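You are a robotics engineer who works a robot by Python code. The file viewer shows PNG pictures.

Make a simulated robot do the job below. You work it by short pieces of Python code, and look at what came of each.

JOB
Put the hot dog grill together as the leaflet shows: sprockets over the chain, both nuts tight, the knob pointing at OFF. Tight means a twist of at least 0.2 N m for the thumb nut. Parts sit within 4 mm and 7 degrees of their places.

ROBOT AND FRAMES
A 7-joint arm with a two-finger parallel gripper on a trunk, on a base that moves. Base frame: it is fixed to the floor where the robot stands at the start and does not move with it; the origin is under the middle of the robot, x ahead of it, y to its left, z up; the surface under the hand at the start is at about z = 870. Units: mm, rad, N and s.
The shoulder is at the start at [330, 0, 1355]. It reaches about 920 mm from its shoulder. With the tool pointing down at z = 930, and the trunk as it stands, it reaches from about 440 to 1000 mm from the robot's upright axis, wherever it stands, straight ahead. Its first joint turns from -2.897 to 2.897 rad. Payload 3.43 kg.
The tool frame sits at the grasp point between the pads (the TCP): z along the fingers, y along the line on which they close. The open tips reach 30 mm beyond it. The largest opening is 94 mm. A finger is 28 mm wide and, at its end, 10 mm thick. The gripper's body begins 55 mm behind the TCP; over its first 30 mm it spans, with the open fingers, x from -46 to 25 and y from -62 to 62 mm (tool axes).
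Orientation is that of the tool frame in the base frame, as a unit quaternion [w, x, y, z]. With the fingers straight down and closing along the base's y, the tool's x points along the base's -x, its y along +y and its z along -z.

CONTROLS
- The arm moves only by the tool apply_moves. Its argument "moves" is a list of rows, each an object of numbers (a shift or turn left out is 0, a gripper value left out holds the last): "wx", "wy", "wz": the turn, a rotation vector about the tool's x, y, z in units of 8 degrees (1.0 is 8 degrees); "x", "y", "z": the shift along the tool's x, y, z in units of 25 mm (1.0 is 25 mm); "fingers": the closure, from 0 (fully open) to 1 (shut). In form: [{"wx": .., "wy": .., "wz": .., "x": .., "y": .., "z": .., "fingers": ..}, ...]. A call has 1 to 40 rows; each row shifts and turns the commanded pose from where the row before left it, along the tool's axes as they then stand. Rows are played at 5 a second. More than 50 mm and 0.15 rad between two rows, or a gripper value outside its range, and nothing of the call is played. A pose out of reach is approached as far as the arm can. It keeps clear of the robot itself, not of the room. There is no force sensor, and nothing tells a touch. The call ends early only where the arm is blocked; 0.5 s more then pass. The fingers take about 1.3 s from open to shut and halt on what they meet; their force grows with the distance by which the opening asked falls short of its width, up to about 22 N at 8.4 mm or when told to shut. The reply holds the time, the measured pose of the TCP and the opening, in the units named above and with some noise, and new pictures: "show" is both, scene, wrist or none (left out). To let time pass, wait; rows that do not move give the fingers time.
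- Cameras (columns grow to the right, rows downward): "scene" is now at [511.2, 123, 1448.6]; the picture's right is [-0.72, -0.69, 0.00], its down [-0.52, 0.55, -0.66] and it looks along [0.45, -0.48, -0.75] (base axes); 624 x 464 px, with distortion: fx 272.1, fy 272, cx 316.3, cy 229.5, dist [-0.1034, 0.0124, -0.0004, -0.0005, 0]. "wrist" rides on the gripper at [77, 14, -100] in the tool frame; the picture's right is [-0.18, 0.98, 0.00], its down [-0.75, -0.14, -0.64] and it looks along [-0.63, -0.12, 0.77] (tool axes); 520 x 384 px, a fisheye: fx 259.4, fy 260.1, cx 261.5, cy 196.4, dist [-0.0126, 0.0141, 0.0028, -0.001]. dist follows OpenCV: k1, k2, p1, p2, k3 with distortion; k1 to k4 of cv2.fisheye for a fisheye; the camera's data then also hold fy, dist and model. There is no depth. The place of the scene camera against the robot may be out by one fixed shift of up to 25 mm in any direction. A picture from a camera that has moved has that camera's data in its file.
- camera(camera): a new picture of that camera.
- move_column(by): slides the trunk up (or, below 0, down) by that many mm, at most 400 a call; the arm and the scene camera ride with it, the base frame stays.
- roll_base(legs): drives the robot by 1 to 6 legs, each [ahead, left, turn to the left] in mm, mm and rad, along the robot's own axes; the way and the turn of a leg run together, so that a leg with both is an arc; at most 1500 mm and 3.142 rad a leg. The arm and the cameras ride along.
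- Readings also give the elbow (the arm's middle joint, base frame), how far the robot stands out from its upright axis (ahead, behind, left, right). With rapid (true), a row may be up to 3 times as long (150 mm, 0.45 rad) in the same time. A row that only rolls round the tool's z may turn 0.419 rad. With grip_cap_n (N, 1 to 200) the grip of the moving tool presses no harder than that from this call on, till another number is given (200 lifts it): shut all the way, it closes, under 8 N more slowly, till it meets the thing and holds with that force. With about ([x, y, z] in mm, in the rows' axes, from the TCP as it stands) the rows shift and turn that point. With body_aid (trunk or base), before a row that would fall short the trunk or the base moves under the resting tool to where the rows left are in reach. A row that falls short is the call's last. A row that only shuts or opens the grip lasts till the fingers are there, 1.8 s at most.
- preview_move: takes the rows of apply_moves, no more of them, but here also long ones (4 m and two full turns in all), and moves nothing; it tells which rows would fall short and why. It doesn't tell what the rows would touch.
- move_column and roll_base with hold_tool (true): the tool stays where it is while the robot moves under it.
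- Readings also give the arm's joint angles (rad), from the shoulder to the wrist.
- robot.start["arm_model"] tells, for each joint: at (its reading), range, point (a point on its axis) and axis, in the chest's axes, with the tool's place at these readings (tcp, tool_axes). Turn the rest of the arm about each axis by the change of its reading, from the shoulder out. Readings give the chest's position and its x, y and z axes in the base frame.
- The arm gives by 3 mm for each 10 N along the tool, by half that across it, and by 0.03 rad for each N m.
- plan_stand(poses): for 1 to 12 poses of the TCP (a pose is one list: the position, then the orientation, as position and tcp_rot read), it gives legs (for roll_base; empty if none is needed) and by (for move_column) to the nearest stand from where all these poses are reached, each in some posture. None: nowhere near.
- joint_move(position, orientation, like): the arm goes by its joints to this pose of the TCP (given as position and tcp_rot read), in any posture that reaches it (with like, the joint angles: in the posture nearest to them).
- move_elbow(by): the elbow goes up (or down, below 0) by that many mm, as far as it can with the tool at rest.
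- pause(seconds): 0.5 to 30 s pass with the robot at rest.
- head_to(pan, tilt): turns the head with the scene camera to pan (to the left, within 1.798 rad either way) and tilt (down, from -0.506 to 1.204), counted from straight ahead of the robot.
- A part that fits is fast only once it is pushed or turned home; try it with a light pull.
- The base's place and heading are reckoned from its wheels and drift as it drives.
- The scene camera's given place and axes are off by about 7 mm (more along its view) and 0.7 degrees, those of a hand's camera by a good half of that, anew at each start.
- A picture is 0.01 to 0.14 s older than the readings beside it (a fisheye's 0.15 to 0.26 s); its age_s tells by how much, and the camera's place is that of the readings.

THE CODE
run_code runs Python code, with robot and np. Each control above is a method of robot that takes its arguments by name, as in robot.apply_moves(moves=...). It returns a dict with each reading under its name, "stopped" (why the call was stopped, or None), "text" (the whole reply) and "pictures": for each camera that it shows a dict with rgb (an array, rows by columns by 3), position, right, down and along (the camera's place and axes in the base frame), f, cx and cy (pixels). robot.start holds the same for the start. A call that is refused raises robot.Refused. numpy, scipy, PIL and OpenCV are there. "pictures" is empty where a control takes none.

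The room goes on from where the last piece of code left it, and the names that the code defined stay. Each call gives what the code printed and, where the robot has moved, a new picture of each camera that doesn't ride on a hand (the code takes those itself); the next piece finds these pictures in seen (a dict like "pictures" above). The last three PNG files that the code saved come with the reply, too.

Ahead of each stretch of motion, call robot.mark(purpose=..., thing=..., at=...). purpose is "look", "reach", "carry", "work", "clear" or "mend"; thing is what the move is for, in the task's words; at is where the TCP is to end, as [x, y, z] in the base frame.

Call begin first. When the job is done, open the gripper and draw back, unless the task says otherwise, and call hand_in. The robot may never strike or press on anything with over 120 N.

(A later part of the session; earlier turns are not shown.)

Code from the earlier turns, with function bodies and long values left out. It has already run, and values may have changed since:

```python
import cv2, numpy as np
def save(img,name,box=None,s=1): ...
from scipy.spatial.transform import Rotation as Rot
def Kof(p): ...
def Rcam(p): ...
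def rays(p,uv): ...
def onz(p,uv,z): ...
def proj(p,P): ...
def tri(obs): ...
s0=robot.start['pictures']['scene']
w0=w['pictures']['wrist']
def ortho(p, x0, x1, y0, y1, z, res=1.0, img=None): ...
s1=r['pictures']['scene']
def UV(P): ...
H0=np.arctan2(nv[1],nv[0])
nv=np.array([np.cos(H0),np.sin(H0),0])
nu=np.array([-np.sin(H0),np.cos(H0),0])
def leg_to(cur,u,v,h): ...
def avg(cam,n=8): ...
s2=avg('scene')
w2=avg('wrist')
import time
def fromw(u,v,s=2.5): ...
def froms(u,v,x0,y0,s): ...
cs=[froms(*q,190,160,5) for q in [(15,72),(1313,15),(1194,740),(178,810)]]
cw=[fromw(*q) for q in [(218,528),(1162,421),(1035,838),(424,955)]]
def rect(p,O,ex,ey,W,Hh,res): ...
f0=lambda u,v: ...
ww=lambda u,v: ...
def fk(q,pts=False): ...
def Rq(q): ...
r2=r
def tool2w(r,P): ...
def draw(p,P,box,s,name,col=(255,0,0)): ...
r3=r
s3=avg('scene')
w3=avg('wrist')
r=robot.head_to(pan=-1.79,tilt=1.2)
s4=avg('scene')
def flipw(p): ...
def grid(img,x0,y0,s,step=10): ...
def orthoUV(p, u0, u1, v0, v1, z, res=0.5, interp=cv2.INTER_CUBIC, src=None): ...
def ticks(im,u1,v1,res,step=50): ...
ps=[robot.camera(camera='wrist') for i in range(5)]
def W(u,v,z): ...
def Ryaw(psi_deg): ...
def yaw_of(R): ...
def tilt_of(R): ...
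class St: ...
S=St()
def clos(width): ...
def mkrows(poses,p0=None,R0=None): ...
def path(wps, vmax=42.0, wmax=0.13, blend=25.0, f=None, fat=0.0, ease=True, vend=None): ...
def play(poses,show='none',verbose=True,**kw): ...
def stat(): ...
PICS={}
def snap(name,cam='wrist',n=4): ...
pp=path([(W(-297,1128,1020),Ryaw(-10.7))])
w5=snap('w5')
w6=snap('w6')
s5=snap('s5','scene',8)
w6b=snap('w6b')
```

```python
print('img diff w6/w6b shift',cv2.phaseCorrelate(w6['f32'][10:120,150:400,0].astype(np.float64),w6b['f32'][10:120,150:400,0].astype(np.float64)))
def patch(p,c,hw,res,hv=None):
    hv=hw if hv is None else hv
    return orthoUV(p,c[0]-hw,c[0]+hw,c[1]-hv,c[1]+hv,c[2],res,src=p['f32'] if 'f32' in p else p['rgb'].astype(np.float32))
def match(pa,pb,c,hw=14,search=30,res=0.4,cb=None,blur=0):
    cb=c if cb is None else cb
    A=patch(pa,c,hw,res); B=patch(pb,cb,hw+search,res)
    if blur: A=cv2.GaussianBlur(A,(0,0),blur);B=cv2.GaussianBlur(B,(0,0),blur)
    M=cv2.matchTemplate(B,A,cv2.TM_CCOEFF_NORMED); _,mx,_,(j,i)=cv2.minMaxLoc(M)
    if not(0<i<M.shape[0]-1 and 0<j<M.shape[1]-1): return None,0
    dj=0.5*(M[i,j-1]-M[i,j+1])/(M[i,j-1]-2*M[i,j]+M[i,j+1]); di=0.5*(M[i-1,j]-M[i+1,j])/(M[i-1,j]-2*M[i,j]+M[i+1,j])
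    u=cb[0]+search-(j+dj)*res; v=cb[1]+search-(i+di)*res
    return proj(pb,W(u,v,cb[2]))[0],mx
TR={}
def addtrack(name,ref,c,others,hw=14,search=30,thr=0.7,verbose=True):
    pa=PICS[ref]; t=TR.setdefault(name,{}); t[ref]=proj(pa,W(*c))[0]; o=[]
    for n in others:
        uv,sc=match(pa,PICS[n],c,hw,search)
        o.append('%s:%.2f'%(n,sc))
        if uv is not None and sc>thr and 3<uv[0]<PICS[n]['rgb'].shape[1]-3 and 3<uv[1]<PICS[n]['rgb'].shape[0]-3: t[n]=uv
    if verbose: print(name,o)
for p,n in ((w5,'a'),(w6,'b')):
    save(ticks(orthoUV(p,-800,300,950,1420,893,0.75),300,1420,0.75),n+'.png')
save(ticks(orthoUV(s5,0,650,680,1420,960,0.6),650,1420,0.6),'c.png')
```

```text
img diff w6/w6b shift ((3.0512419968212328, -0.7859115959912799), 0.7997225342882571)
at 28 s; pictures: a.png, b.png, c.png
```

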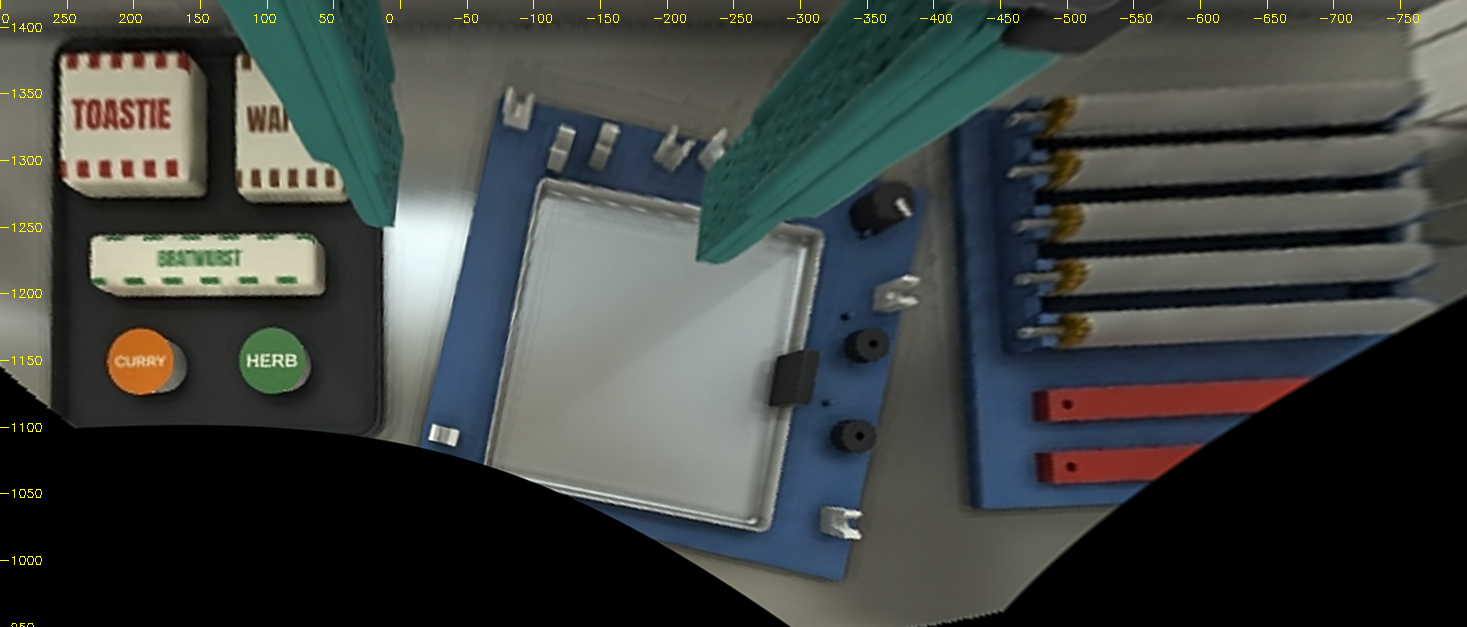

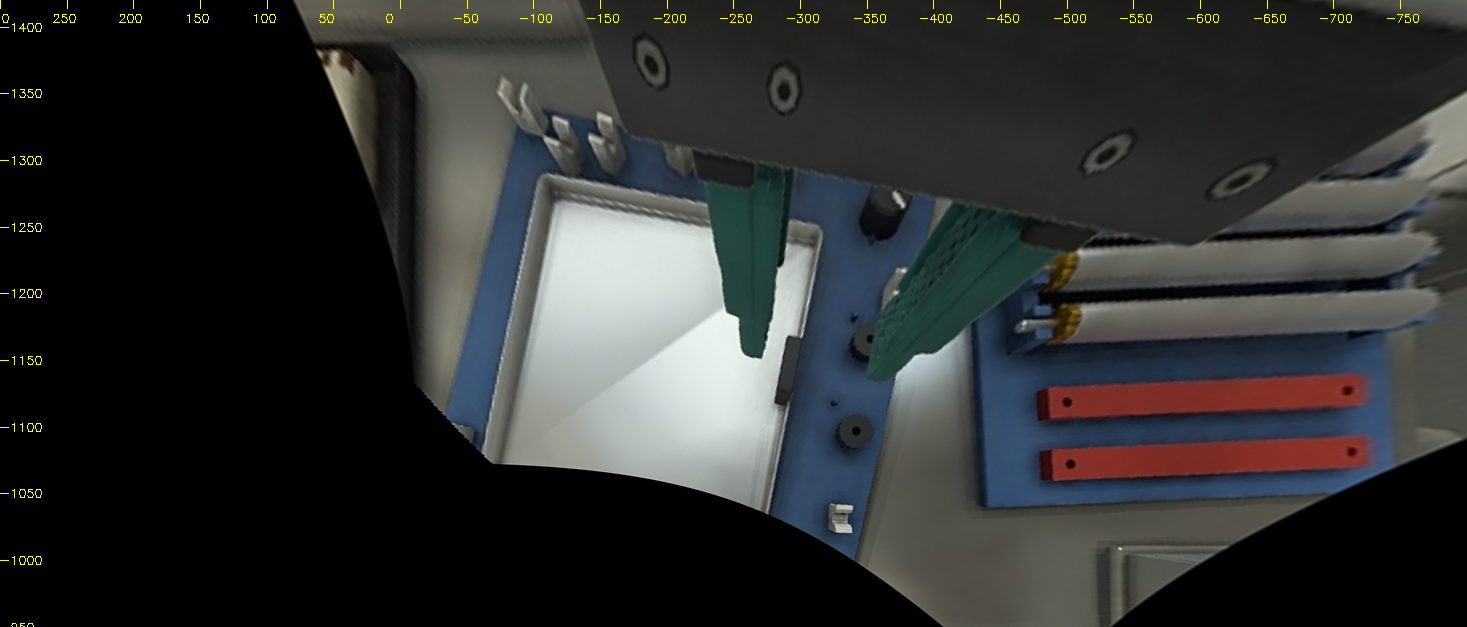

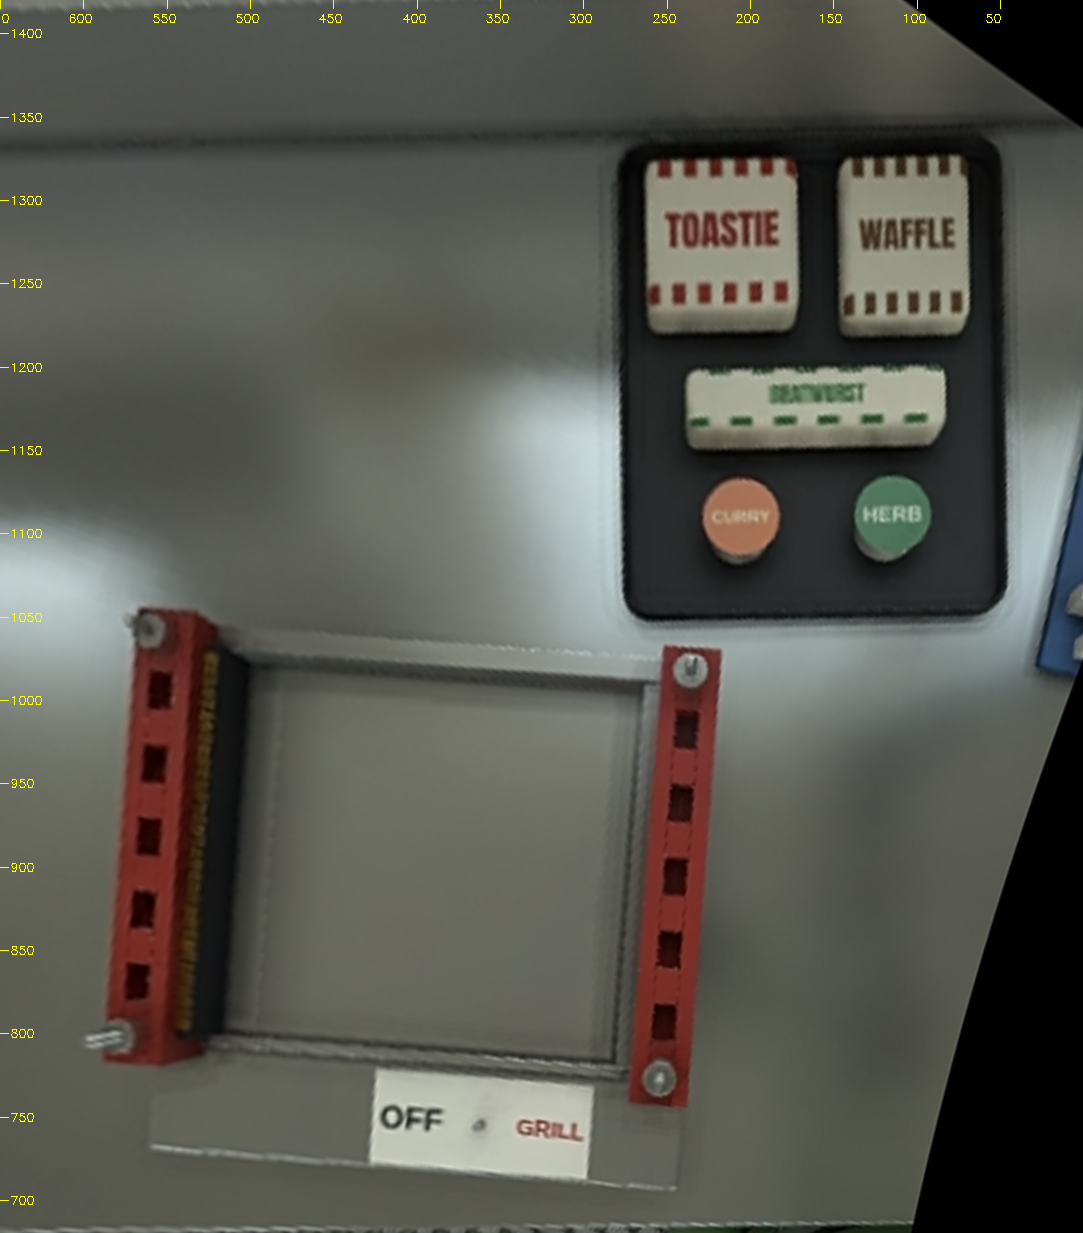

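```python
def snap(name,cam='wrist',n=4,wait=0.7):
    if wait: time.sleep(wait)
    p=avg(cam,n); p['cam']=cam; p['r']={k:v for k,v in S.r.items() if k!='pictures'}; p['stand']=S.stand; p['name']=name; PICS[name]=p; return p
TR={}
oth=['w5','s3','s4','s5','s0','s1','s2','w2','w0']
def w3pt(c,r_,z):
    P=W(300-c*0.55,1420-r_*0.55,876); uv=proj(w3,P); return UV(onz(w3,uv,z))[0]
for nme,c,r_,z,hw in [('curry',178,493,900,18),('herb',367,493,900,18),('brat',275,349,912,20),('toa1',125,141,908,18),('toa2',195,141,908,18),('waf',389,145,905,22),('toa3',135,215,908,16),('waf3',385,228,905,16),('brat2',170,372,910,14),('brat3',370,372,910,14)]:
    addtrack(nme,'w3',w3pt(c,r_,z),oth,hw=hw,search=35,thr=0.78)
def w6pt(c,r_,z):
    P=W(300-c*0.75,1420-r_*0.75,893); uv=proj(w6,P); return UV(onz(w6,uv,z))[0]
for nme,c,r_,z,hw in [('nut1',856,431,892,11),('bh1',1067,402,890,9),('bh2',1070,464,890,9),('bh3',1347,390,890,9),('bh4',1351,451,890,9)]:
    addtrack(nme,'w6b',w6pt(c,r_,z),['w3','w5','s3','s4','s2','w2'],hw=hw,search=18,thr=0.7)
def s5pt(c,r_,z):
    P=W(650-c*0.6,1420-r_*0.6,960); uv=proj(s5,P); return UV(onz(s5,uv,z))[0]
for nme,c,r_,z,hw in [('off',412,1118,935,20),('grill',549,1130,935,20)]:
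    addtrack(nme,'s5',s5pt(c,r_,z),['s0','s1','w0'],hw=hw,search=35,thr=0.7)
for k,t in TR.items(): print(k,{a:np.round(b,1).tolist() for a,b in t.items()})
save(w6b['rgb'][::-1,::-1].copy(),'a.png',(200,120,400,384),5)
save(w3['rgb'][::-1,::-1].copy(),'b.png',(355,205,520,384),7)
save(s5['rgb'],'c.png',(200,135,430,370),5)
```

```text
curry ['w5:0.94', 's3:0.84', 's4:0.88', 's5:0.88', 's0:0.42', 's1:0.47', 's2:0.75', 'w2:0.75', 'w0:0.47']
herb ['w5:0.94', 's3:0.91', 's4:0.91', 's5:0.90', 's0:0.75', 's1:0.78', 's2:0.79', 'w2:0.76', 'w0:0.76']
brat ['w5:0.94', 's3:0.92', 's4:0.89', 's5:0.90', 's0:0.81', 's1:0.81', 's2:0.83', 'w2:0.74', 'w0:0.81']
toa1 ['w5:0.97', 's3:0.95', 's4:0.77', 's5:0.95', 's0:0.82', 's1:0.89', 's2:0.76', 'w2:0.83', 'w0:0.34']
toa2 ['w5:0.97', 's3:0.96', 's4:0.96', 's5:0.95', 's0:0.77', 's1:0.86', 's2:0.82', 'w2:0.70', 'w0:0.36']
waf ['w5:0.51', 's3:0.95', 's4:0.95', 's5:0.94', 's0:0.82', 's1:0.89', 's2:0.86', 'w2:0.20', 'w0:0.81']
toa3 ['w5:0.97', 's3:0.95', 's4:0.92', 's5:0.94', 's0:0.86', 's1:0.85', 's2:0.85', 'w2:0.90', 'w0:0.34']
waf3 ['w5:0.93', 's3:0.91', 's4:0.88', 's5:0.89', 's0:0.82', 's1:0.81', 's2:0.86', 'w2:0.57', 'w0:0.80']
brat2 ['w5:0.86', 's3:0.81', 's4:0.76', 's5:0.79', 's0:0.00', 's1:0.00', 's2:0.00', 'w2:0.82', 'w0:0.00']
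brat3 ['w5:0.83', 's3:0.81', 's4:0.76', 's5:0.78', 's0:0.68', 's1:0.00', 's2:0.00', 'w2:0.84', 'w0:0.60']
nut1 ['w3:0.75', 'w5:0.86', 's3:0.00', 's4:0.79', 's2:0.48', 'w2:0.44']
bh1 ['w3:0.00', 'w5:0.96', 's3:0.88', 's4:0.90', 's2:0.37', 'w2:0.00']
bh2 ['w3:0.00', 'w5:0.95', 's3:0.00', 's4:0.90', 's2:0.47', 'w2:0.61']
bh3 ['w3:0.00', 'w5:0.00', 's3:0.00', 's4:0.88', 's2:0.42', 'w2:0.89']
bh4 ['w3:0.00', 'w5:0.00', 's3:0.00', 's4:0.88', 's2:0.00', 'w2:0.31']
off ['s0:0.95', 's1:0.98', 'w0:0.96']
grill ['s0:0.85', 's1:0.92', 'w0:0.93']
curry {'w3': [265.3, 18.2], 'w5': [455.2, 34.4], 's3': [199.8, 386.2], 's4': [152.9, 423.5], 's5': [466.6, 314.4]}
herb {'w3': [200.8, 32.5], 'w5': [394.2, 38.6], 's3': [244.5, 349.8], 's4': [148.3, 363.0], 's5': [489.2, 368.6], 's1': [91.0, 200.1], 's2': [168.9, 181.4]}
brat {'w3': [242.1, 70.2], 'w5': [430.8, 89.7], 's3': [202.0, 337.0], 's4': [108.3, 399.8], 's5': [514.1, 327.4], 's0': [285.0, 154.4], 's1': [60.8, 202.8], 's2': [158.2, 163.6], 'w0': [86.9, 242.5]}
toa1 {'w3': [300.3, 123.1], 'w5': [463.2, 146.0], 's3': [144.7, 322.5], 's5': [539.1, 270.3], 's0': [256.0, 143.7], 's1': [19.4, 211.3], 'w2': [447.3, 233.4]}
toa2 {'w3': [279.4, 126.2], 'w5': [446.9, 149.7], 's3': [160.6, 311.9], 's4': [54.4, 433.7], 's5': [547.9, 287.6], 's1': [29.9, 202.5], 's2': [155.2, 143.1]}
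waf {'w3': [222.3, 135.2], 's3': [203.2, 284.9], 's4': [57.4, 372.4], 's5': [570.5, 338.4], 's0': [292.4, 137.8], 's1': [59.2, 180.7], 's2': [186.4, 141.7], 'w0': [80.4, 256.2]}
toa3 {'w3': [294.5, 102.8], 'w5': [464.0, 126.1], 's3': [161.8, 329.7], 's4': [74.1, 429.5], 's5': [533.1, 294.9], 's0': [264.4, 147.9], 's1': [32.4, 210.0], 's2': [147.5, 151.1], 'w2': [450.0, 224.9]}
waf3 {'w3': [217.0, 112.8], 'w5': [402.0, 133.5], 's3': [206.6, 302.6], 's4': [78.6, 378.0], 's5': [549.0, 338.7], 's0': [295.6, 143.9], 's1': [62.9, 188.2], 's2': [182.7, 150.6], 'w0': [81.0, 249.4]}
brat2 {'w3': [275.4, 56.7], 'w5': [460.1, 78.1], 's3': [180.6, 360.2], 's5': [495.7, 301.2], 'w2': [454.6, 199.8]}
brat3 {'w3': [209.8, 70.0], 'w5': [400.4, 85.5], 's3': [226.3, 325.6], 'w2': [436.7, 202.9]}
nut1 {'w6b': [198.0, 101.1], 'w3': [12.2, 90.6], 'w5': [70.0, 102.1], 's4': [170.3, 154.1]}
bh1 {'w6b': [92.6, 179.0], 'w5': [28.3, 148.8], 's3': [429.0, 209.3], 's4': [163.3, 108.4]}
bh2 {'w6b': [67.8, 148.2], 'w5': [14.8, 128.7], 's4': [180.8, 104.2]}
bh3 {'w6b': [28.4, 223.8], 's4': [162.6, 59.3], 'w2': [107.4, 221.1]}
bh4 {'w6b': [9.9, 204.6], 's4': [177.9, 55.4]}
off {'s5': [231.4, 261.2], 's0': [229.0, 277.0], 's1': [78.9, 366.2], 'w0': [159.6, 121.2]}
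grill {'s5': [235.5, 308.9], 's0': [267.7, 268.5], 's1': [113.6, 327.2], 'w0': [114.9, 109.5]}
at 28 s; pictures: a.png, b.png, c.png
```

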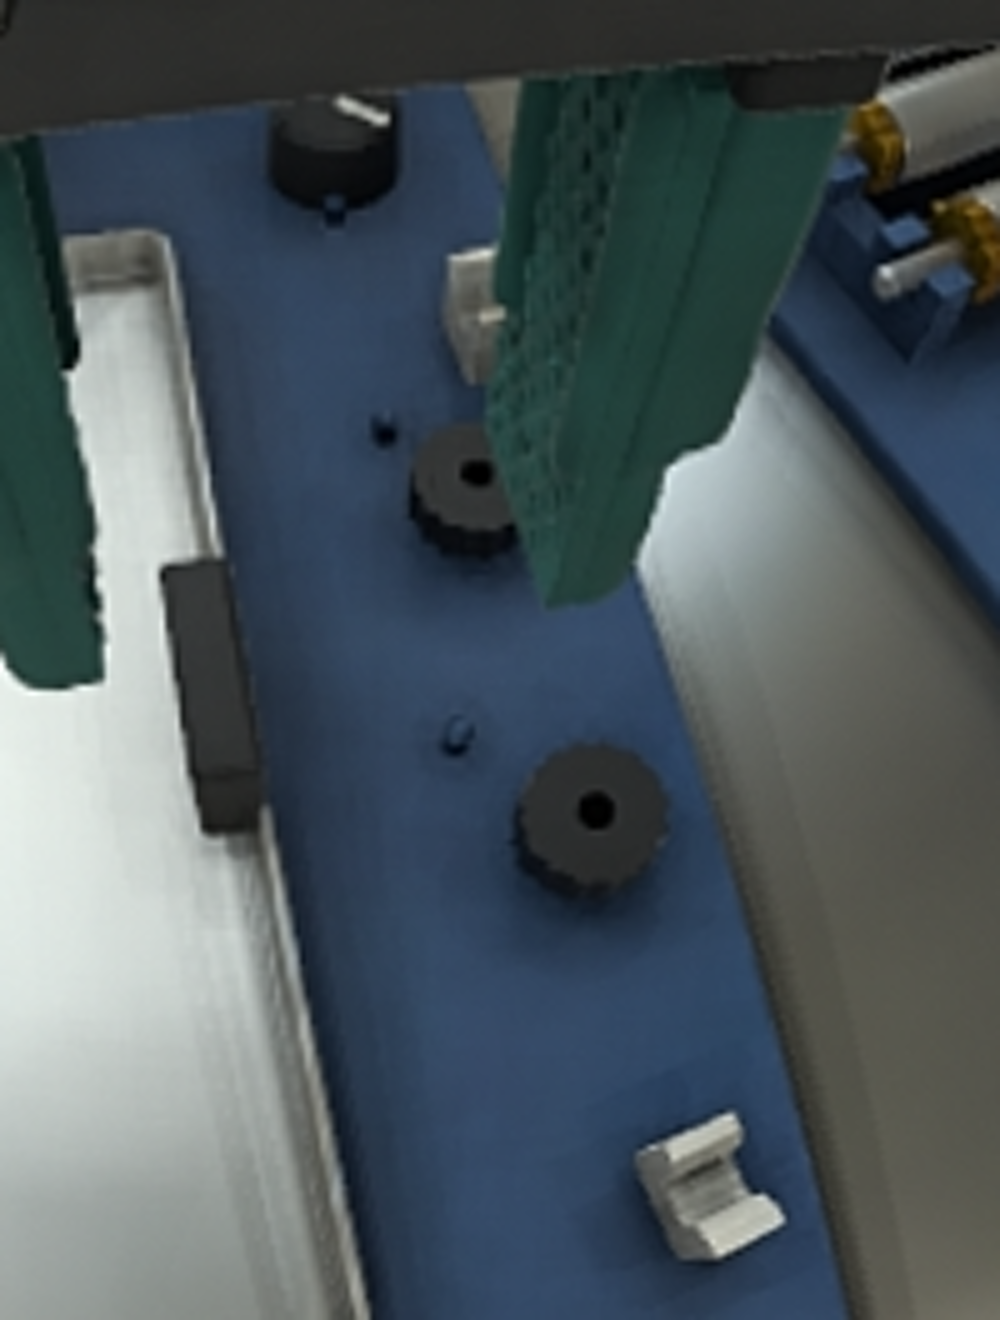

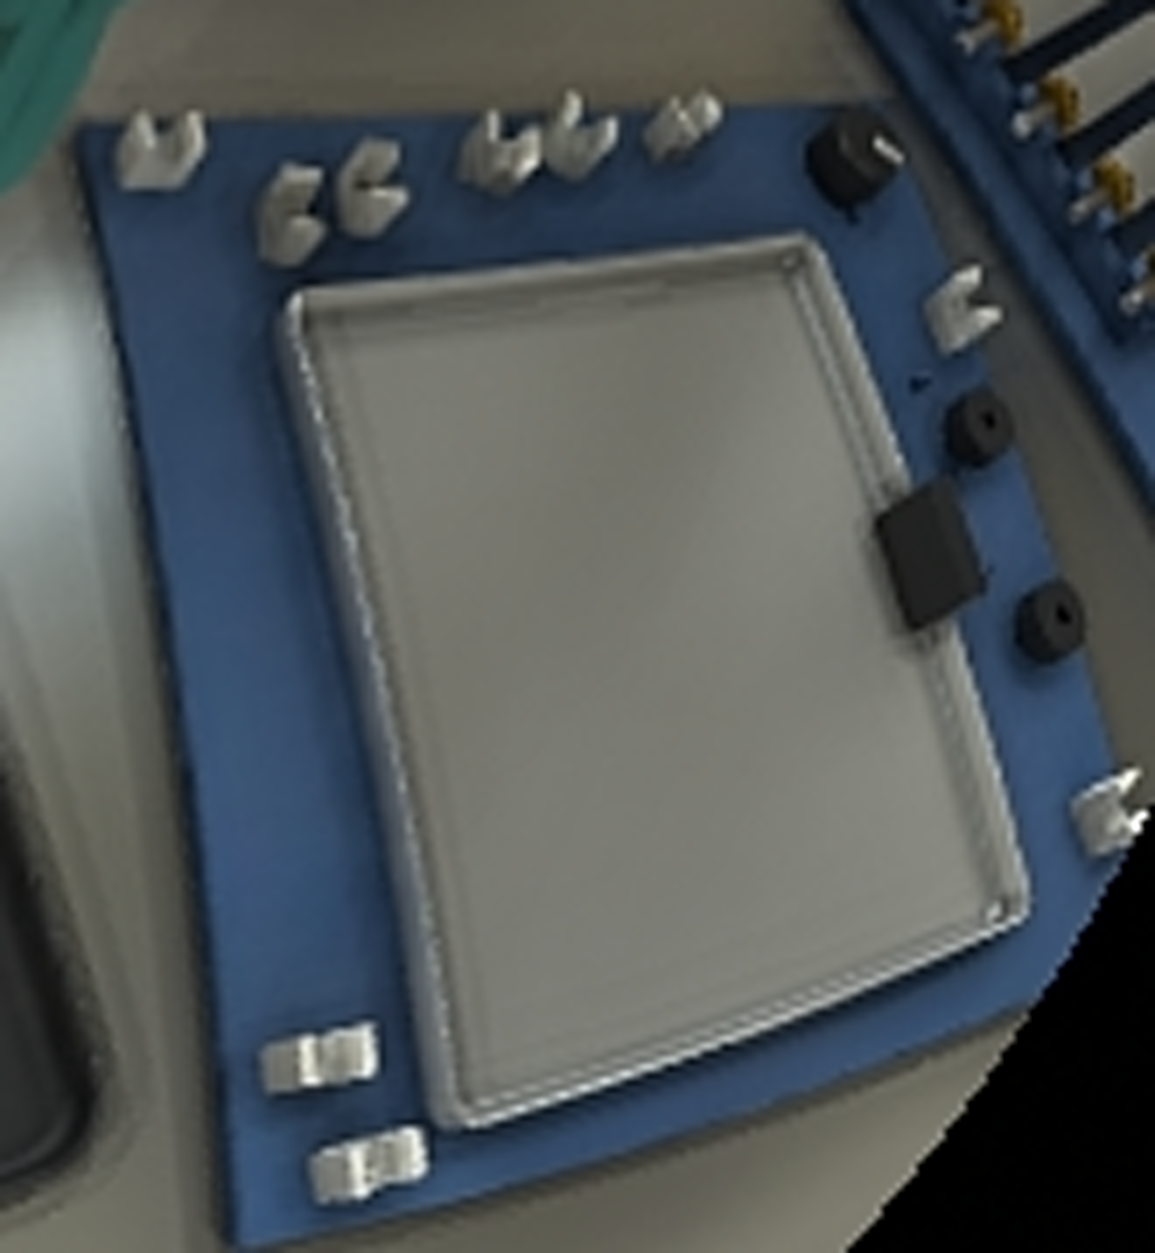

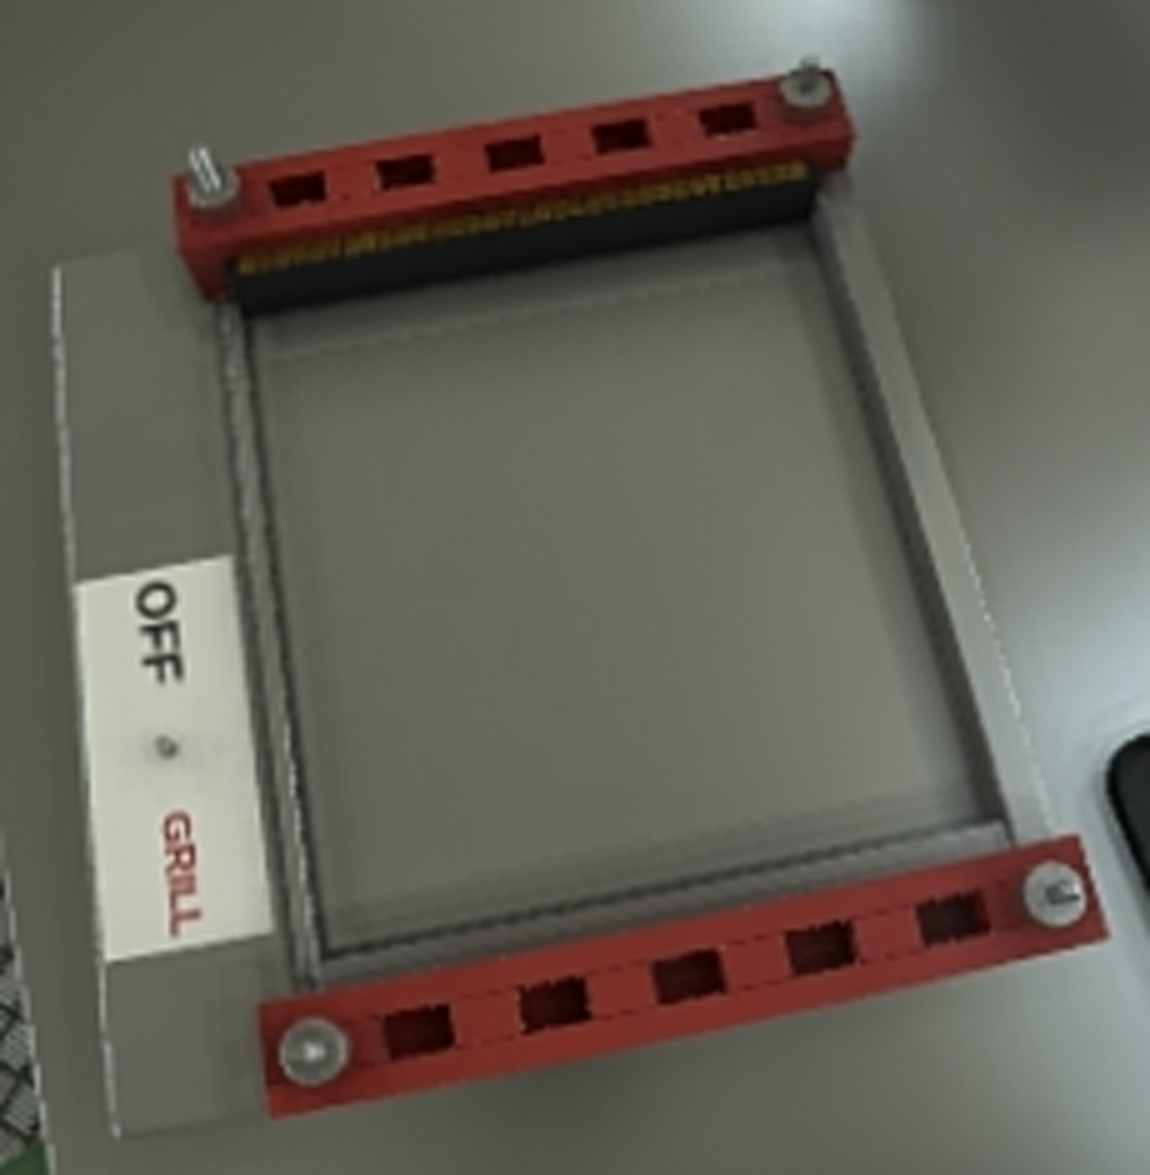

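```python
from scipy.optimize import least_squares
def ff(u,v,x0,y0,s): 
    a,b=froms(u,v,x0,y0,s); return np.array([519-a,383-b])
def T(name,pic,uv): TR.setdefault(name,{})[pic]=np.array(uv,float)
TR.pop('nut1')
A=lambda u,v: ff(u,v,200,120,5); B=lambda u,v: ff(u,v,355,205,7); Cc=lambda u,v: froms(u,v,200,135,5)
T('nut1','w6b',A(596,810));T('nut2','w6b',A(478,471));T('nut1','w3',B(1063,614));T('nut2','w3',B(989,419))
def oc(p,c,r_,u1,v1,res,z): return proj(p,W(u1-c*res,v1-r_*res,z))[0]
T('nut1','w5',oc(w5,859,436,300,1420,.75,893));T('nut2','w5',oc(w5,872,344,300,1420,.75,893))
T('nut1','s3',oc(s3,1212,609,300,1420,.55,876));T('nut2','s3',oc(s3,1230,475,300,1420,.55,876))
T('nut1','s4',oc(s4,1212,592,300,1420,.55,876));T('nut2','s4',oc(s4,1231,456,300,1420,.55,876))
for n,a,b in zip(['L1','L2','L3','L4','L5','R1','R2','R3','R4','R5'],[(298,190),(406,171),(514,152),(621,136),(727,119),(419,1030),(555,1004),(688,976),(820,947),(952,918)],[None,(134,449),(144,383),(152,323),(161,268),None,(775,317),(758,261),(741,208),(728,158)]):
    if b is not None: T(n,'s5',Cc(*a)); T(n,'s0',f0(*b))
for n,b in dict(L2=(447,420),L3=(436,453),R2=(152,338),R3=(155,372),R4=(160,402),R5=(166,428)).items(): T(n,'w0',ww(*b))
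for i,(a,b) in enumerate(zip(cs,cw)): T('leaf%d'%i,'s2',a); T('leaf%d'%i,'w2',b)
T('leaf0','s3',ww(953,640));T('leaf1','s3',ww(1130,353));T('leaf3','s3',ww(966,873));T('leaf0','s4',ww(473,311))
T('leaf0','s0',froms(131,193,400,90,6));T('leaf1','s0',froms(833,93,400,90,6));T('leaf2','s0',froms(799,687,400,90,6));T('leaf3','s0',froms(166,897,400,90,6))
# nominal wrist mount
Mp=[];MR=[]
for n in ('w0','w2','w3','w6b'):
    p=PICS[n]; Rt=Rq(p['r']['tcp_rot']); Mp.append(Rt.T@(p['position']-np.array(p['r']['position']))); MR.append(Rt.T@Rcam(p))
np.set_printoptions(precision=4); print(np.array(Mp)); print(Rot.from_matrix(MR).mean().as_matrix().T); print(np.degrees(Rot.from_matrix([MR[0].T@m for m in MR]).as_rotvec())); np.set_printoptions(precision=1)
Mp0=np.mean(Mp,0); MR0=Rot.from_matrix(MR).mean().as_matrix()
def toolpose(p):
    Rt=Rcam(p)@MR0.T; return np.array(p['position'])-Rt@Mp0, Rt
TIPS=[('s2','w2',(1,1),froms(270,1014,215,40,7)),('s2','w2',(1,-1),froms(790,972,215,40,7)),('s0','w0',(1,-1),froms(757,510,0,180,6)),('s0','w0',(1,1),froms(268,822,0,180,6)),('s0','w0',(-1,1),froms(237,717,0,180,6)),
 ('w2','w2',(1,1),froms(877,132,120,90,4)),('w2','w2',(-1,1),froms(875,295,120,90,4)),('w2','w2',(1,-1),froms(220,237,120,90,4)),('w2','w2',(-1,-1),froms(277,385,120,90,4))]
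CAL=dict(w=np.zeros(6),s=np.zeros(9),stand={},pic={})
def corr(p,cal=None):
    cal=CAL if cal is None else cal
    q=dict(p); R=Rcam(p); t=np.array(p['position'],float)
    c=cal['w'] if p['cam']=='wrist' else cal['s']
    t=t+R@c[:3]; R=R@Rot.from_rotvec(np.radians(c[3:6])).as_matrix()
    if p['cam']=='scene': t=t+Rot.from_euler('z',p['r']['robot x, y, heading'][2]).apply(c[6:9])
    if p['name'] in cal['pic']:
        e=cal['pic'][p['name']]; t=t+e[:3]; R=Rot.from_rotvec(np.radians(e[3:])).as_matrix()@R
    if p['stand'] in cal['stand']:
        e=cal['stand'][p['stand']]; o=np.r_[p['r']['robot x, y, heading'][:2],0]; Rz=Rot.from_euler('z',np.radians(e[2])).as_matrix()
        t=o+Rz@(t-o)+np.array([e[0],e[1],0]); R=Rz@R
    q['position']=t; q['right'],q['down'],q['along']=R.T; return q
def BA(ref=2,loose={'w5':2.0},extra=None,verbose=True,skip=()):
    global CAL,PT
    tr={k:{a:b for a,b in t.items() if a not in skip} for k,t in TR.items()}; tr={k:t for k,t in tr.items() if len(t)>=2}
    names=list(tr); pics=sorted({a for t in tr.values() for a in t}); stands=sorted({PICS[a]['stand'] for a in pics}-{ref})
    X0=np.array([tri([(corr(PICS[a]),uv) for a,uv in tr[k].items()])[0] for k in names])
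    x0=np.r_[CAL['w'],CAL['s'],np.concatenate([CAL['stand'].get(s,np.zeros(3)) for s in stands]) if stands else [],np.zeros(6*len(pics)),[0,14,47,30],X0.ravel()]
    bypic={a:([names.index(k) for k in names if a in tr[k]],np.array([tr[k][a] for k in names if a in tr[k]])) for a in pics}
    def un(x):
        i=15; cal=dict(w=x[:6],s=x[6:15],stand={},pic={})
        for s in stands: cal['stand'][s]=x[i:i+3]; i+=3
        for a in pics: cal['pic'][a]=x[i:i+6]; i+=6
        return cal,x[i:i+4],x[i+4:].reshape(-1,3)
    def res(x,split=False):
        cal,tp,X=un(x); out=[]; per={}
        for a in pics:
            idx,uv=bypic[a]; e=(proj(corr(PICS[a],cal),X[idx])-uv); per[a]=e; out.append(e.ravel()/0.35)
        c0=dict(w=cal['w'],s=cal['s'],stand={},pic={})
        te=[]
        for a,b,(sx,sy),uv in TIPS:
            pt,Rt=toolpose(PICS[b]); e=proj(corr(PICS[a],c0),pt+Rt@np.array([tp[0]+sx*tp[1],sy*tp[2],tp[3]]))[0]-uv; te.append(e); out.append(e/1.0)
        out+= [cal['w']/np.array([2.5]*3+[.3]*3),cal['s']/np.array([5]*3+[.5]*3+[14]*3),(tp-[0,14,47,30])/np.array([.5,1,.7,.7])]
        for s in stands: out.append(cal['stand'][s]/np.array([25,25,1.5]))
        for a in pics:
            l=loose.get(a,0.15); out.append(cal['pic'][a]/np.array([l]*3+[max(l/8,0.03) if PICS[a]['cam']=='wrist' else 0.06]*3))
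        if extra: out.append(extra(dict(zip(names,X))))
        return (per,te) if split else np.concatenate(out)
    sol=least_squares(res,x0,loss='soft_l1',f_scale=1.5,x_scale='jac',max_nfev=40)
    CAL,tp,X=un(sol.x); PT=dict(zip(names,UV(X))); per,te=res(sol.x,True)
    cov=np.linalg.inv(sol.jac.T@sol.jac); sd=np.sqrt(np.diag(cov))
    if verbose:
        np.set_printoptions(precision=2)
        print('w',CAL['w'],'+-',sd[:6]);print('s',CAL['s'],'+-',sd[6:15]);print('stands',CAL['stand']);print('tip',tp,'err',np.round(te,1).tolist())
        for a in pics:
            e=np.linalg.norm(per[a],axis=1); print(a,len(e),'rms %.2f'%np.sqrt((e**2).mean()),'pose',CAL['pic'][a],[(names[bypic[a][0][i]],round(e[i],1)) for i in range(len(e)) if e[i]>1.2])
        np.set_printoptions(precision=1)
        print({k:np.round(v,1).tolist() for k,v in PT.items()})
BA()
```

```text
[[  78.3261   14.2412  -98.7151]
 [  76.0842   14.5766  -99.4   ]
 [  77.3597   13.96   -100.3   ]
 [  78.2356   14.1093  -99.2849]]
[[-0.1839  0.983   0.    ]
 [-0.7538 -0.141  -0.6418]
 [-0.6309 -0.118   0.7668]]
[[ 0.      0.      0.    ]
 [ 0.1882 -0.0155  0.093 ]
 [ 0.1609 -0.0946  0.2097]
 [ 0.204   0.1252  0.1086]]
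w [ 0.76 -0.72  4.43 -0.56  0.56 -0.32] +- [0.43 0.74 1.79 0.11 0.09 0.08]
s [ -4.4    3.23  11.33   0.24  -0.01  -0.11  20.2   -3.91 -10.71] +- [0.66 1.42 2.25 0.07 0.06 0.09 1.42 0.75 2.84]
stands {0: array([-3.02, -8.69,  0.29]), 1: array([ 1.55,  4.85, -0.13])}
tip [ 0.06 13.63 46.66 29.77] err [[-1.4, -1.4], [-1.0, -0.8], [2.2, -0.1], [3.6, -0.4], [3.5, 0.1], [0.4, -0.3], [1.3, 0.5], [-0.4, 0.1], [0.5, -0.2]]
s0 19 rms 0.93 pose [-0.04 -0.09 -0.02 -0.05  0.05 -0.26] [('waf3', np.float64(3.7))]
s1 9 rms 0.36 pose [ 0.01 -0.03  0.02 -0.03 -0.02 -0.14] []
s2 10 rms 1.31 pose [ 0.01  0.03  0.02  0.07 -0.06  0.1 ] [('waf3', np.float64(3.9))]
s3 16 rms 0.39 pose [ 0.02  0.1  -0.06  0.15 -0.02 -0.01] []
s4 14 rms 2.79 pose [ 0.05  0.    0.08 -0.01 -0.06  0.16] [('toa3', np.float64(10.3))]
s5 19 rms 1.86 pose [ 0.01  0.01 -0.01 -0.01 -0.01  0.06] [('toa3', np.float64(8.0))]
w0 11 rms 0.50 pose [ 0.04  0.13 -0.02  0.08 -0.01  0.03] [('L2', np.float64(1.3))]
w2 9 rms 5.19 pose [-0.01 -0.03 -0.01 -0.01 -0.   -0.01] [('toa3', np.float64(2.9)), ('brat2', np.float64(4.7)), ('brat3', np.float64(14.5))]
w3 12 rms 3.79 pose [-0.1  -0.11 -0.   -0.04  0.03 -0.01] [('toa3', np.float64(10.8)), ('waf3', np.float64(7.4))]
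w5 13 rms 1.56 pose [ 1.78  1.45  2.25  0.05 -0.13 -0.17] [('toa3', np.float64(5.6))]
w6b 6 rms 0.12 pose [-0.01 -0.01  0.   -0.    0.    0.  ] []
{'curry': [202.3, 1155.3, 887.9], 'herb': [102.0, 1156.2, 888.9], 'brat': [152.2, 1230.3, 896.5], 'toa1': [232.3, 1339.7, 894.3], 'toa2': [195.6, 1339.9, 894.5], 'waf': [92.5, 1341.0, 889.6], 'toa3': [208.7, 1295.5, 899.8], 'waf3': [107.3, 1296.9, 888.5], 'brat2': [207.3, 1218.2, 894.0], 'brat3': [103.1, 1219.1, 894.1], 'bh1': [-503.3, 1126.6, 886.7], 'bh2': [-505.9, 1079.5, 886.2], 'bh3': [-722.3, 1139.5, 883.8], 'bh4': [-715.8, 1091.3, 888.1], 'off': [399.9, 767.5, 945.5], 'grill': [319.1, 760.8, 945.3], 'nut1': [-338.7, 1102.2, 893.4], 'nut2': [-349.0, 1171.4, 893.1], 'L2': [532.4, 888.9, 984.2], 'L3': [529.0, 928.3, 986.0], 'L4': [526.8, 967.9, 984.8], 'L5': [523.7, 1007.3, 984.8], 'R2': [248.5, 869.1, 983.4], 'R3': [245.7, 907.8, 985.1], 'R4': [243.2, 947.0, 985.6], 'R5': [239.9, 987.3, 984.2], 'leaf0': [-105.9, 903.4, 1132.0], 'leaf1': [-525.0, 899.8, 1131.3], 'leaf2': [-521.8, 747.5, 875.3], 'leaf3': [-105.5, 752.5, 873.4]}
at 28 s; pictures: none, as the robot has not moved
```

```python
for k in ('toa3','waf3','brat2','brat3'): TR.pop(k)
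np.set_printoptions(precision=2)
for i in range(3):
    rr=robot.pause(seconds=0.5); pc=robot.camera(camera='wrist')['pictures']['wrist']
    tp_,Rt=toolpose(pc)
    print(rr['clock'],UV(rr['position'])[0],'%.2f %.2f %.2f'%(yaw_of(Rq(rr['tcp_rot'])),*tilt_of(Rq(rr['tcp_rot']))),'| cam',UV(tp_)[0],'%.2f %.2f %.2f'%(yaw_of(Rt),*tilt_of(Rt)),np.round(cv2.phaseCorrelate(w6b['f32'][10:120,150:400,0].astype(np.float64),pc['rgb'][10:120,150:400,0].astype(np.float64))[0],2),rr['joint angles'],rr['chest position'])
S.r=rr
BA()
```

```text
28.1 [-296.36 1126.17 1000.4 ] -10.62 0.10 -0.13 | cam [-296.04 1125.42 1000.17] -10.55 0.21 -0.16 [0.   0.01] [-0.225, 1.225, 1.597, 1.552, -1.229, -1.545, -1.152] [652.3, -328.7, 1354.4]
28.6 [-296.36 1126.17 1000.4 ] -10.62 0.10 -0.13 | cam [-296.04 1125.42 1000.17] -10.55 0.21 -0.16 [0.02 0.03] [-0.225, 1.225, 1.597, 1.552, -1.229, -1.545, -1.152] [652.3, -328.7, 1354.4]
29.1 [-296.36 1126.17 1000.4 ] -10.62 0.10 -0.13 | cam [-296.04 1125.42 1000.17] -10.55 0.21 -0.16 [-0.01  0.04] [-0.225, 1.225, 1.597, 1.552, -1.229, -1.545, -1.152] [652.3, -328.7, 1354.4]
w [ 0.63 -0.46  4.38 -0.46  0.61 -0.37] +- [0.43 0.73 1.78 0.1  0.09 0.08]
s [ -4.79   3.55  11.81   0.25   0.03  -0.11  20.1   -3.83 -10.32] +- [0.67 1.42 2.23 0.07 0.06 0.09 1.41 0.76 2.84]
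stands {0: array([-3.  , -8.44,  0.26]), 1: array([0.86, 2.99, 0.01])}
tip [ 0.07 13.64 46.68 29.78] err [[-1.2, -1.5], [-0.8, -0.9], [2.3, -0.2], [3.5, -0.4], [3.4, 0.0], [0.4, -0.3], [1.3, 0.5], [-0.4, -0.1], [0.5, -0.3]]
s0 17 rms 0.40 pose [-0.05 -0.09 -0.02 -0.04  0.06 -0.22] []
s1 7 rms 0.23 pose [ 0.01 -0.03  0.02 -0.03 -0.02 -0.07] []
s2 8 rms 0.33 pose [ 0.02  0.03  0.02  0.04 -0.06  0.02] []
s3 12 rms 0.37 pose [ 0.02  0.11 -0.04  0.17 -0.01  0.01] []
s4 12 rms 0.31 pose [ 0.05  0.01  0.07 -0.02 -0.05  0.17] []
s5 16 rms 0.22 pose [ 0.01  0.01 -0.02 -0.01  0.    0.06] []
w0 10 rms 0.55 pose [ 0.03  0.13 -0.02  0.06 -0.01  0.02] [('L2', np.float64(1.3))]
w2 6 rms 0.39 pose [-0.02 -0.03 -0.02 -0.01  0.01 -0.  ] []
w3 8 rms 0.28 pose [-0.08 -0.13  0.01 -0.04  0.02 -0.02] []
w5 9 rms 0.12 pose [ 1.67  1.51  2.45  0.07 -0.16 -0.16] []
w6b 6 rms 0.11 pose [-0.01 -0.01 -0.01  0.    0.    0.  ] []
{'curry': [202.3, 1154.6, 888.7], 'herb': [102.2, 1155.7, 889.2], 'brat': [152.3, 1229.8, 896.6], 'toa1': [232.4, 1338.6, 894.9], 'toa2': [195.7, 1339.2, 894.8], 'waf': [92.5, 1340.7, 889.3], 'bh1': [-504.2, 1126.9, 885.8], 'bh2': [-506.8, 1079.7, 885.4], 'bh3': [-719.6, 1139.2, 884.6], 'bh4': [-716.9, 1091.6, 887.3], 'off': [399.9, 767.2, 945.7], 'grill': [319.1, 760.6, 945.6], 'nut1': [-338.8, 1102.2, 893.1], 'nut2': [-349.0, 1171.5, 892.8], 'L2': [532.2, 888.6, 984.3], 'L3': [528.8, 928.0, 986.0], 'L4': [526.6, 967.5, 984.9], 'L5': [523.5, 1006.9, 984.9], 'R2': [248.5, 868.7, 983.6], 'R3': [245.7, 907.4, 985.3], 'R4': [243.2, 946.6, 985.7], 'R5': [240.0, 986.9, 984.3], 'leaf0': [-105.5, 903.0, 1131.8], 'leaf1': [-525.2, 900.2, 1131.1], 'leaf2': [-522.4, 747.5, 875.0], 'leaf3': [-105.7, 751.8, 873.4]}
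at 29 s; pictures: scene
```

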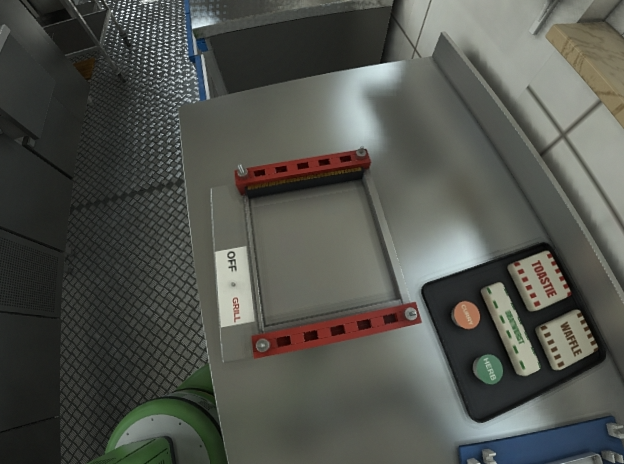

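```python
np.set_printoptions(precision=1)
def gam(im,g=0.7): return (255*(im/255.)**g).astype(np.uint8)
save(gam(ticks(orthoUV(corr(s5),200,590,700,1070,945,0.35),590,1070,0.35,20)),'a.png')
save(gam(ticks(orthoUV(corr(w0),200,590,700,1070,945,0.35),590,1070,0.35,20)),'b.png')
save(gam(ticks(orthoUV(corr(s0),200,590,700,1070,945,0.35),590,1070,0.35,20)),'c.png')
```

```text
at 29 s; pictures: a.png, b.png, c.png
```

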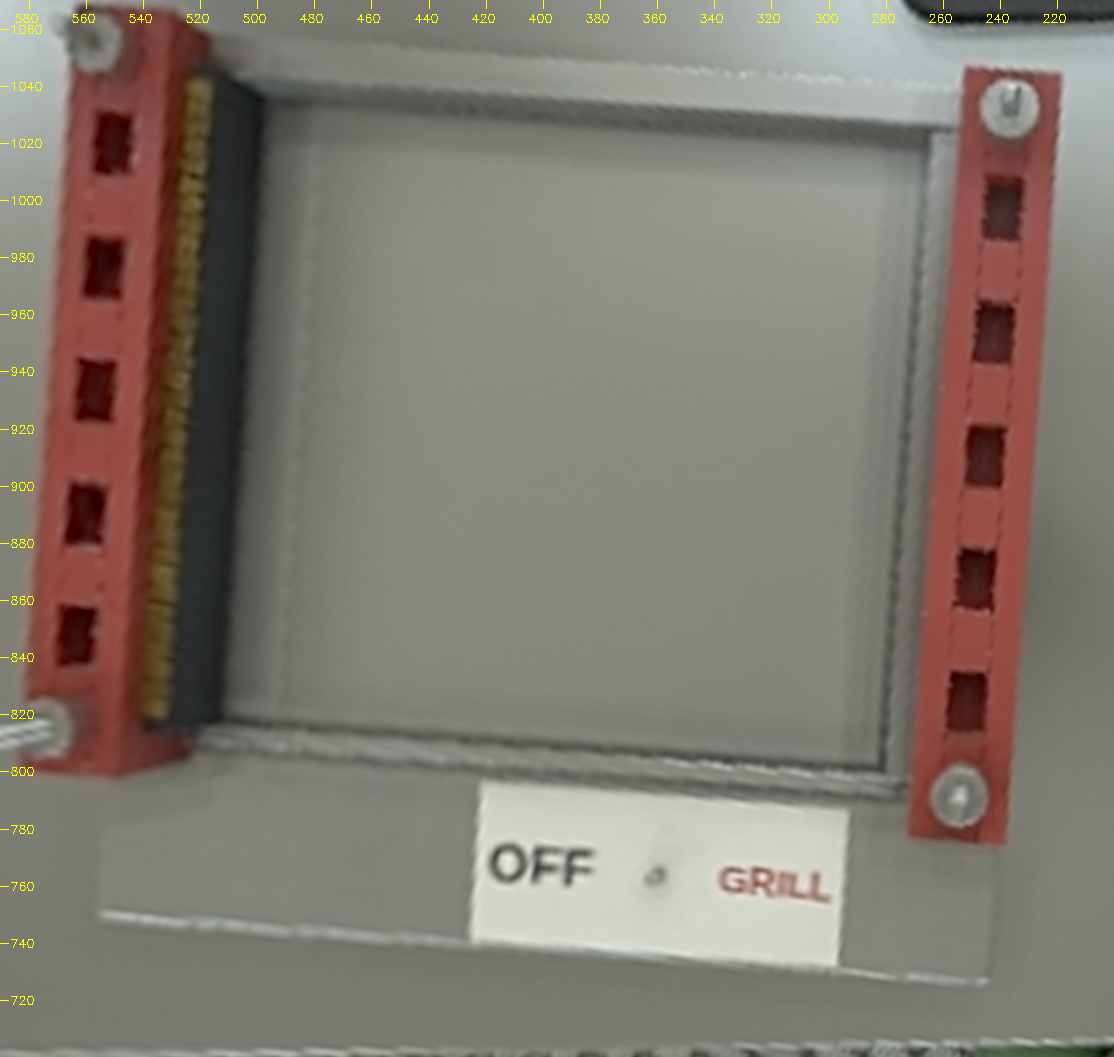

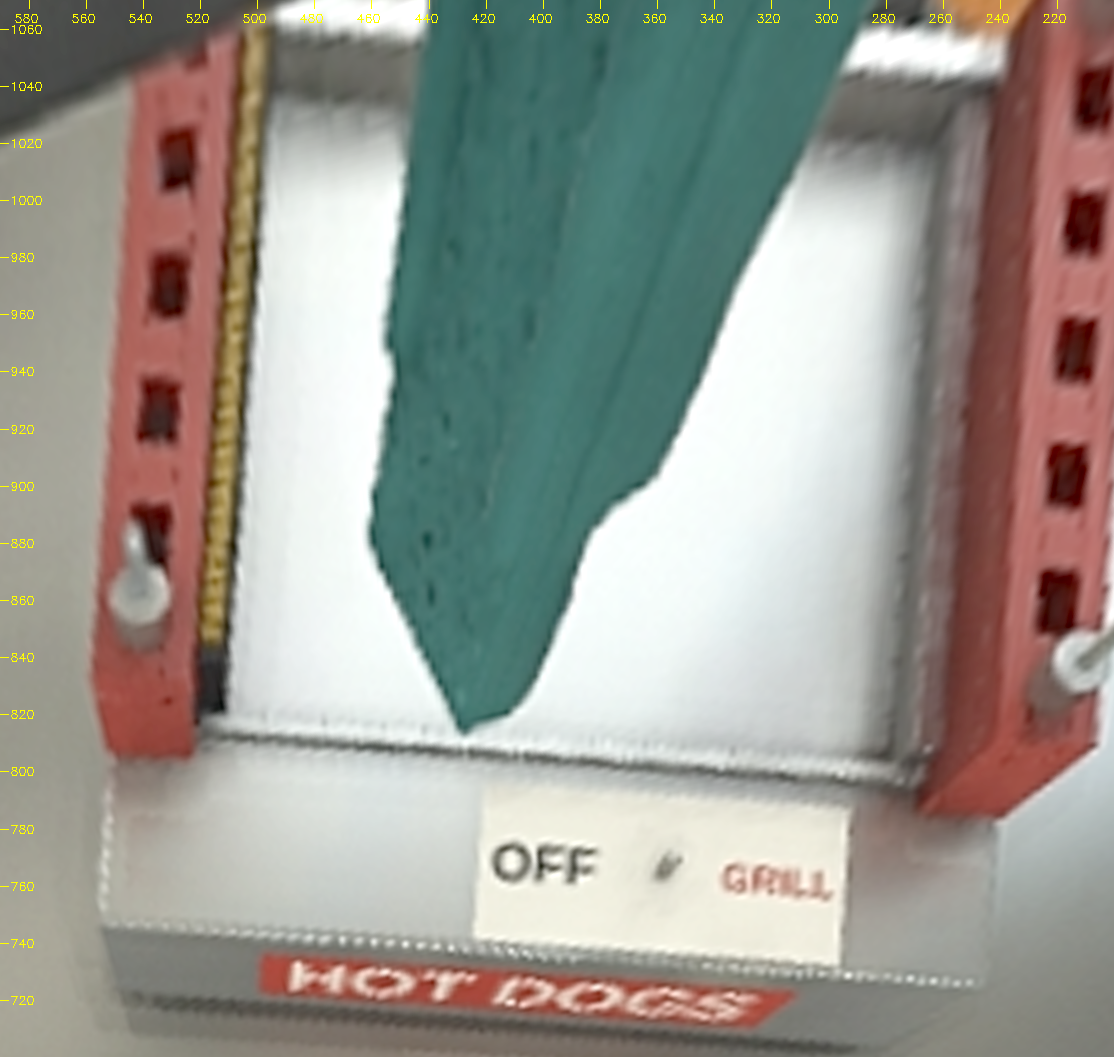

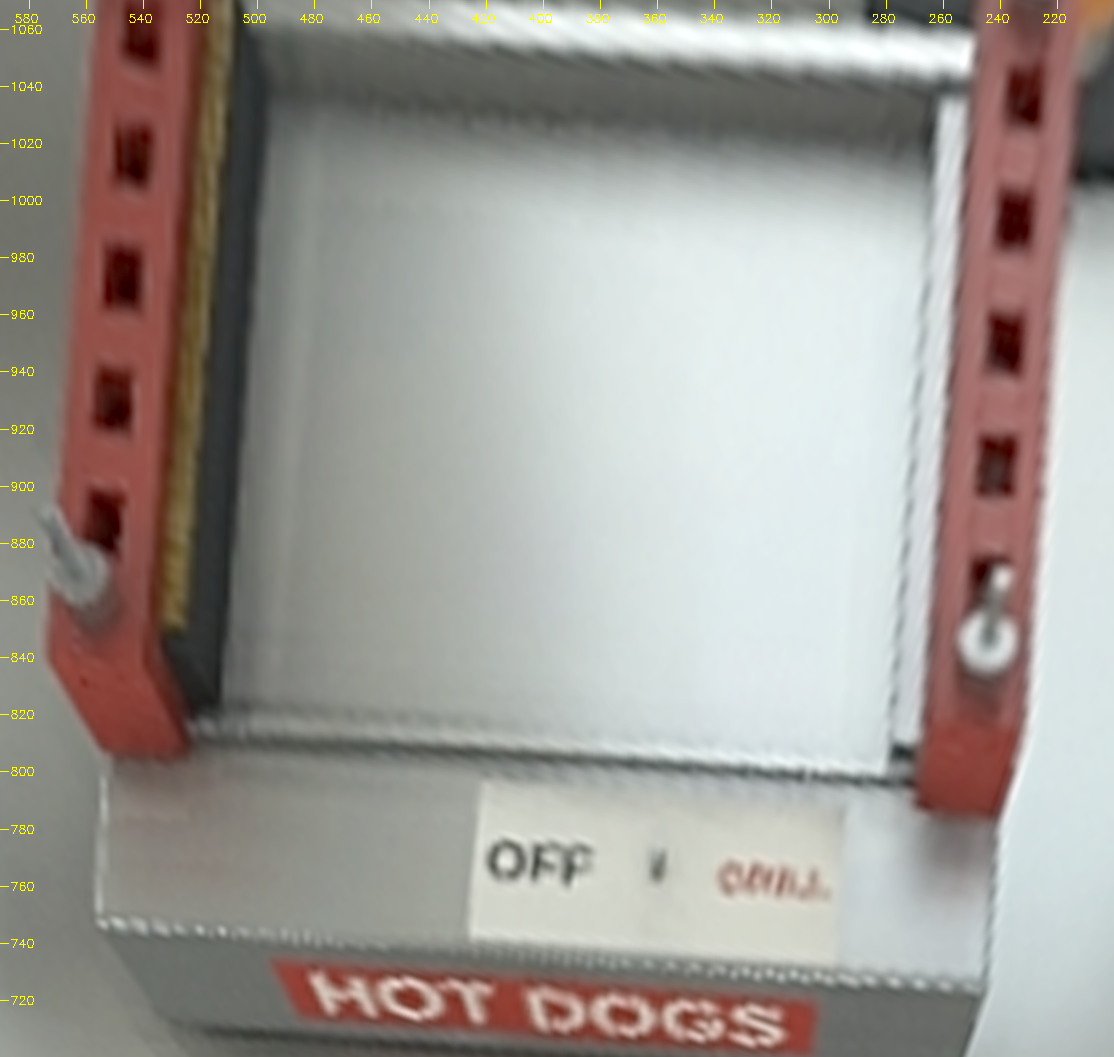

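```python
save(gam(ticks(orthoUV(corr(w3),-380,-20,990,1360,886,0.35),-20,1360,0.35,20)),'a.png')
save(gam(ticks(orthoUV(corr(w5),-380,-20,990,1360,886,0.35),-20,1360,0.35,20)),'b.png')
save(gam(ticks(orthoUV(corr(w6b),-380,-20,990,1360,886,0.35),-20,1360,0.35,20)),'c.png')
```

```text
at 29 s; pictures: a.png, b.png, c.png
```

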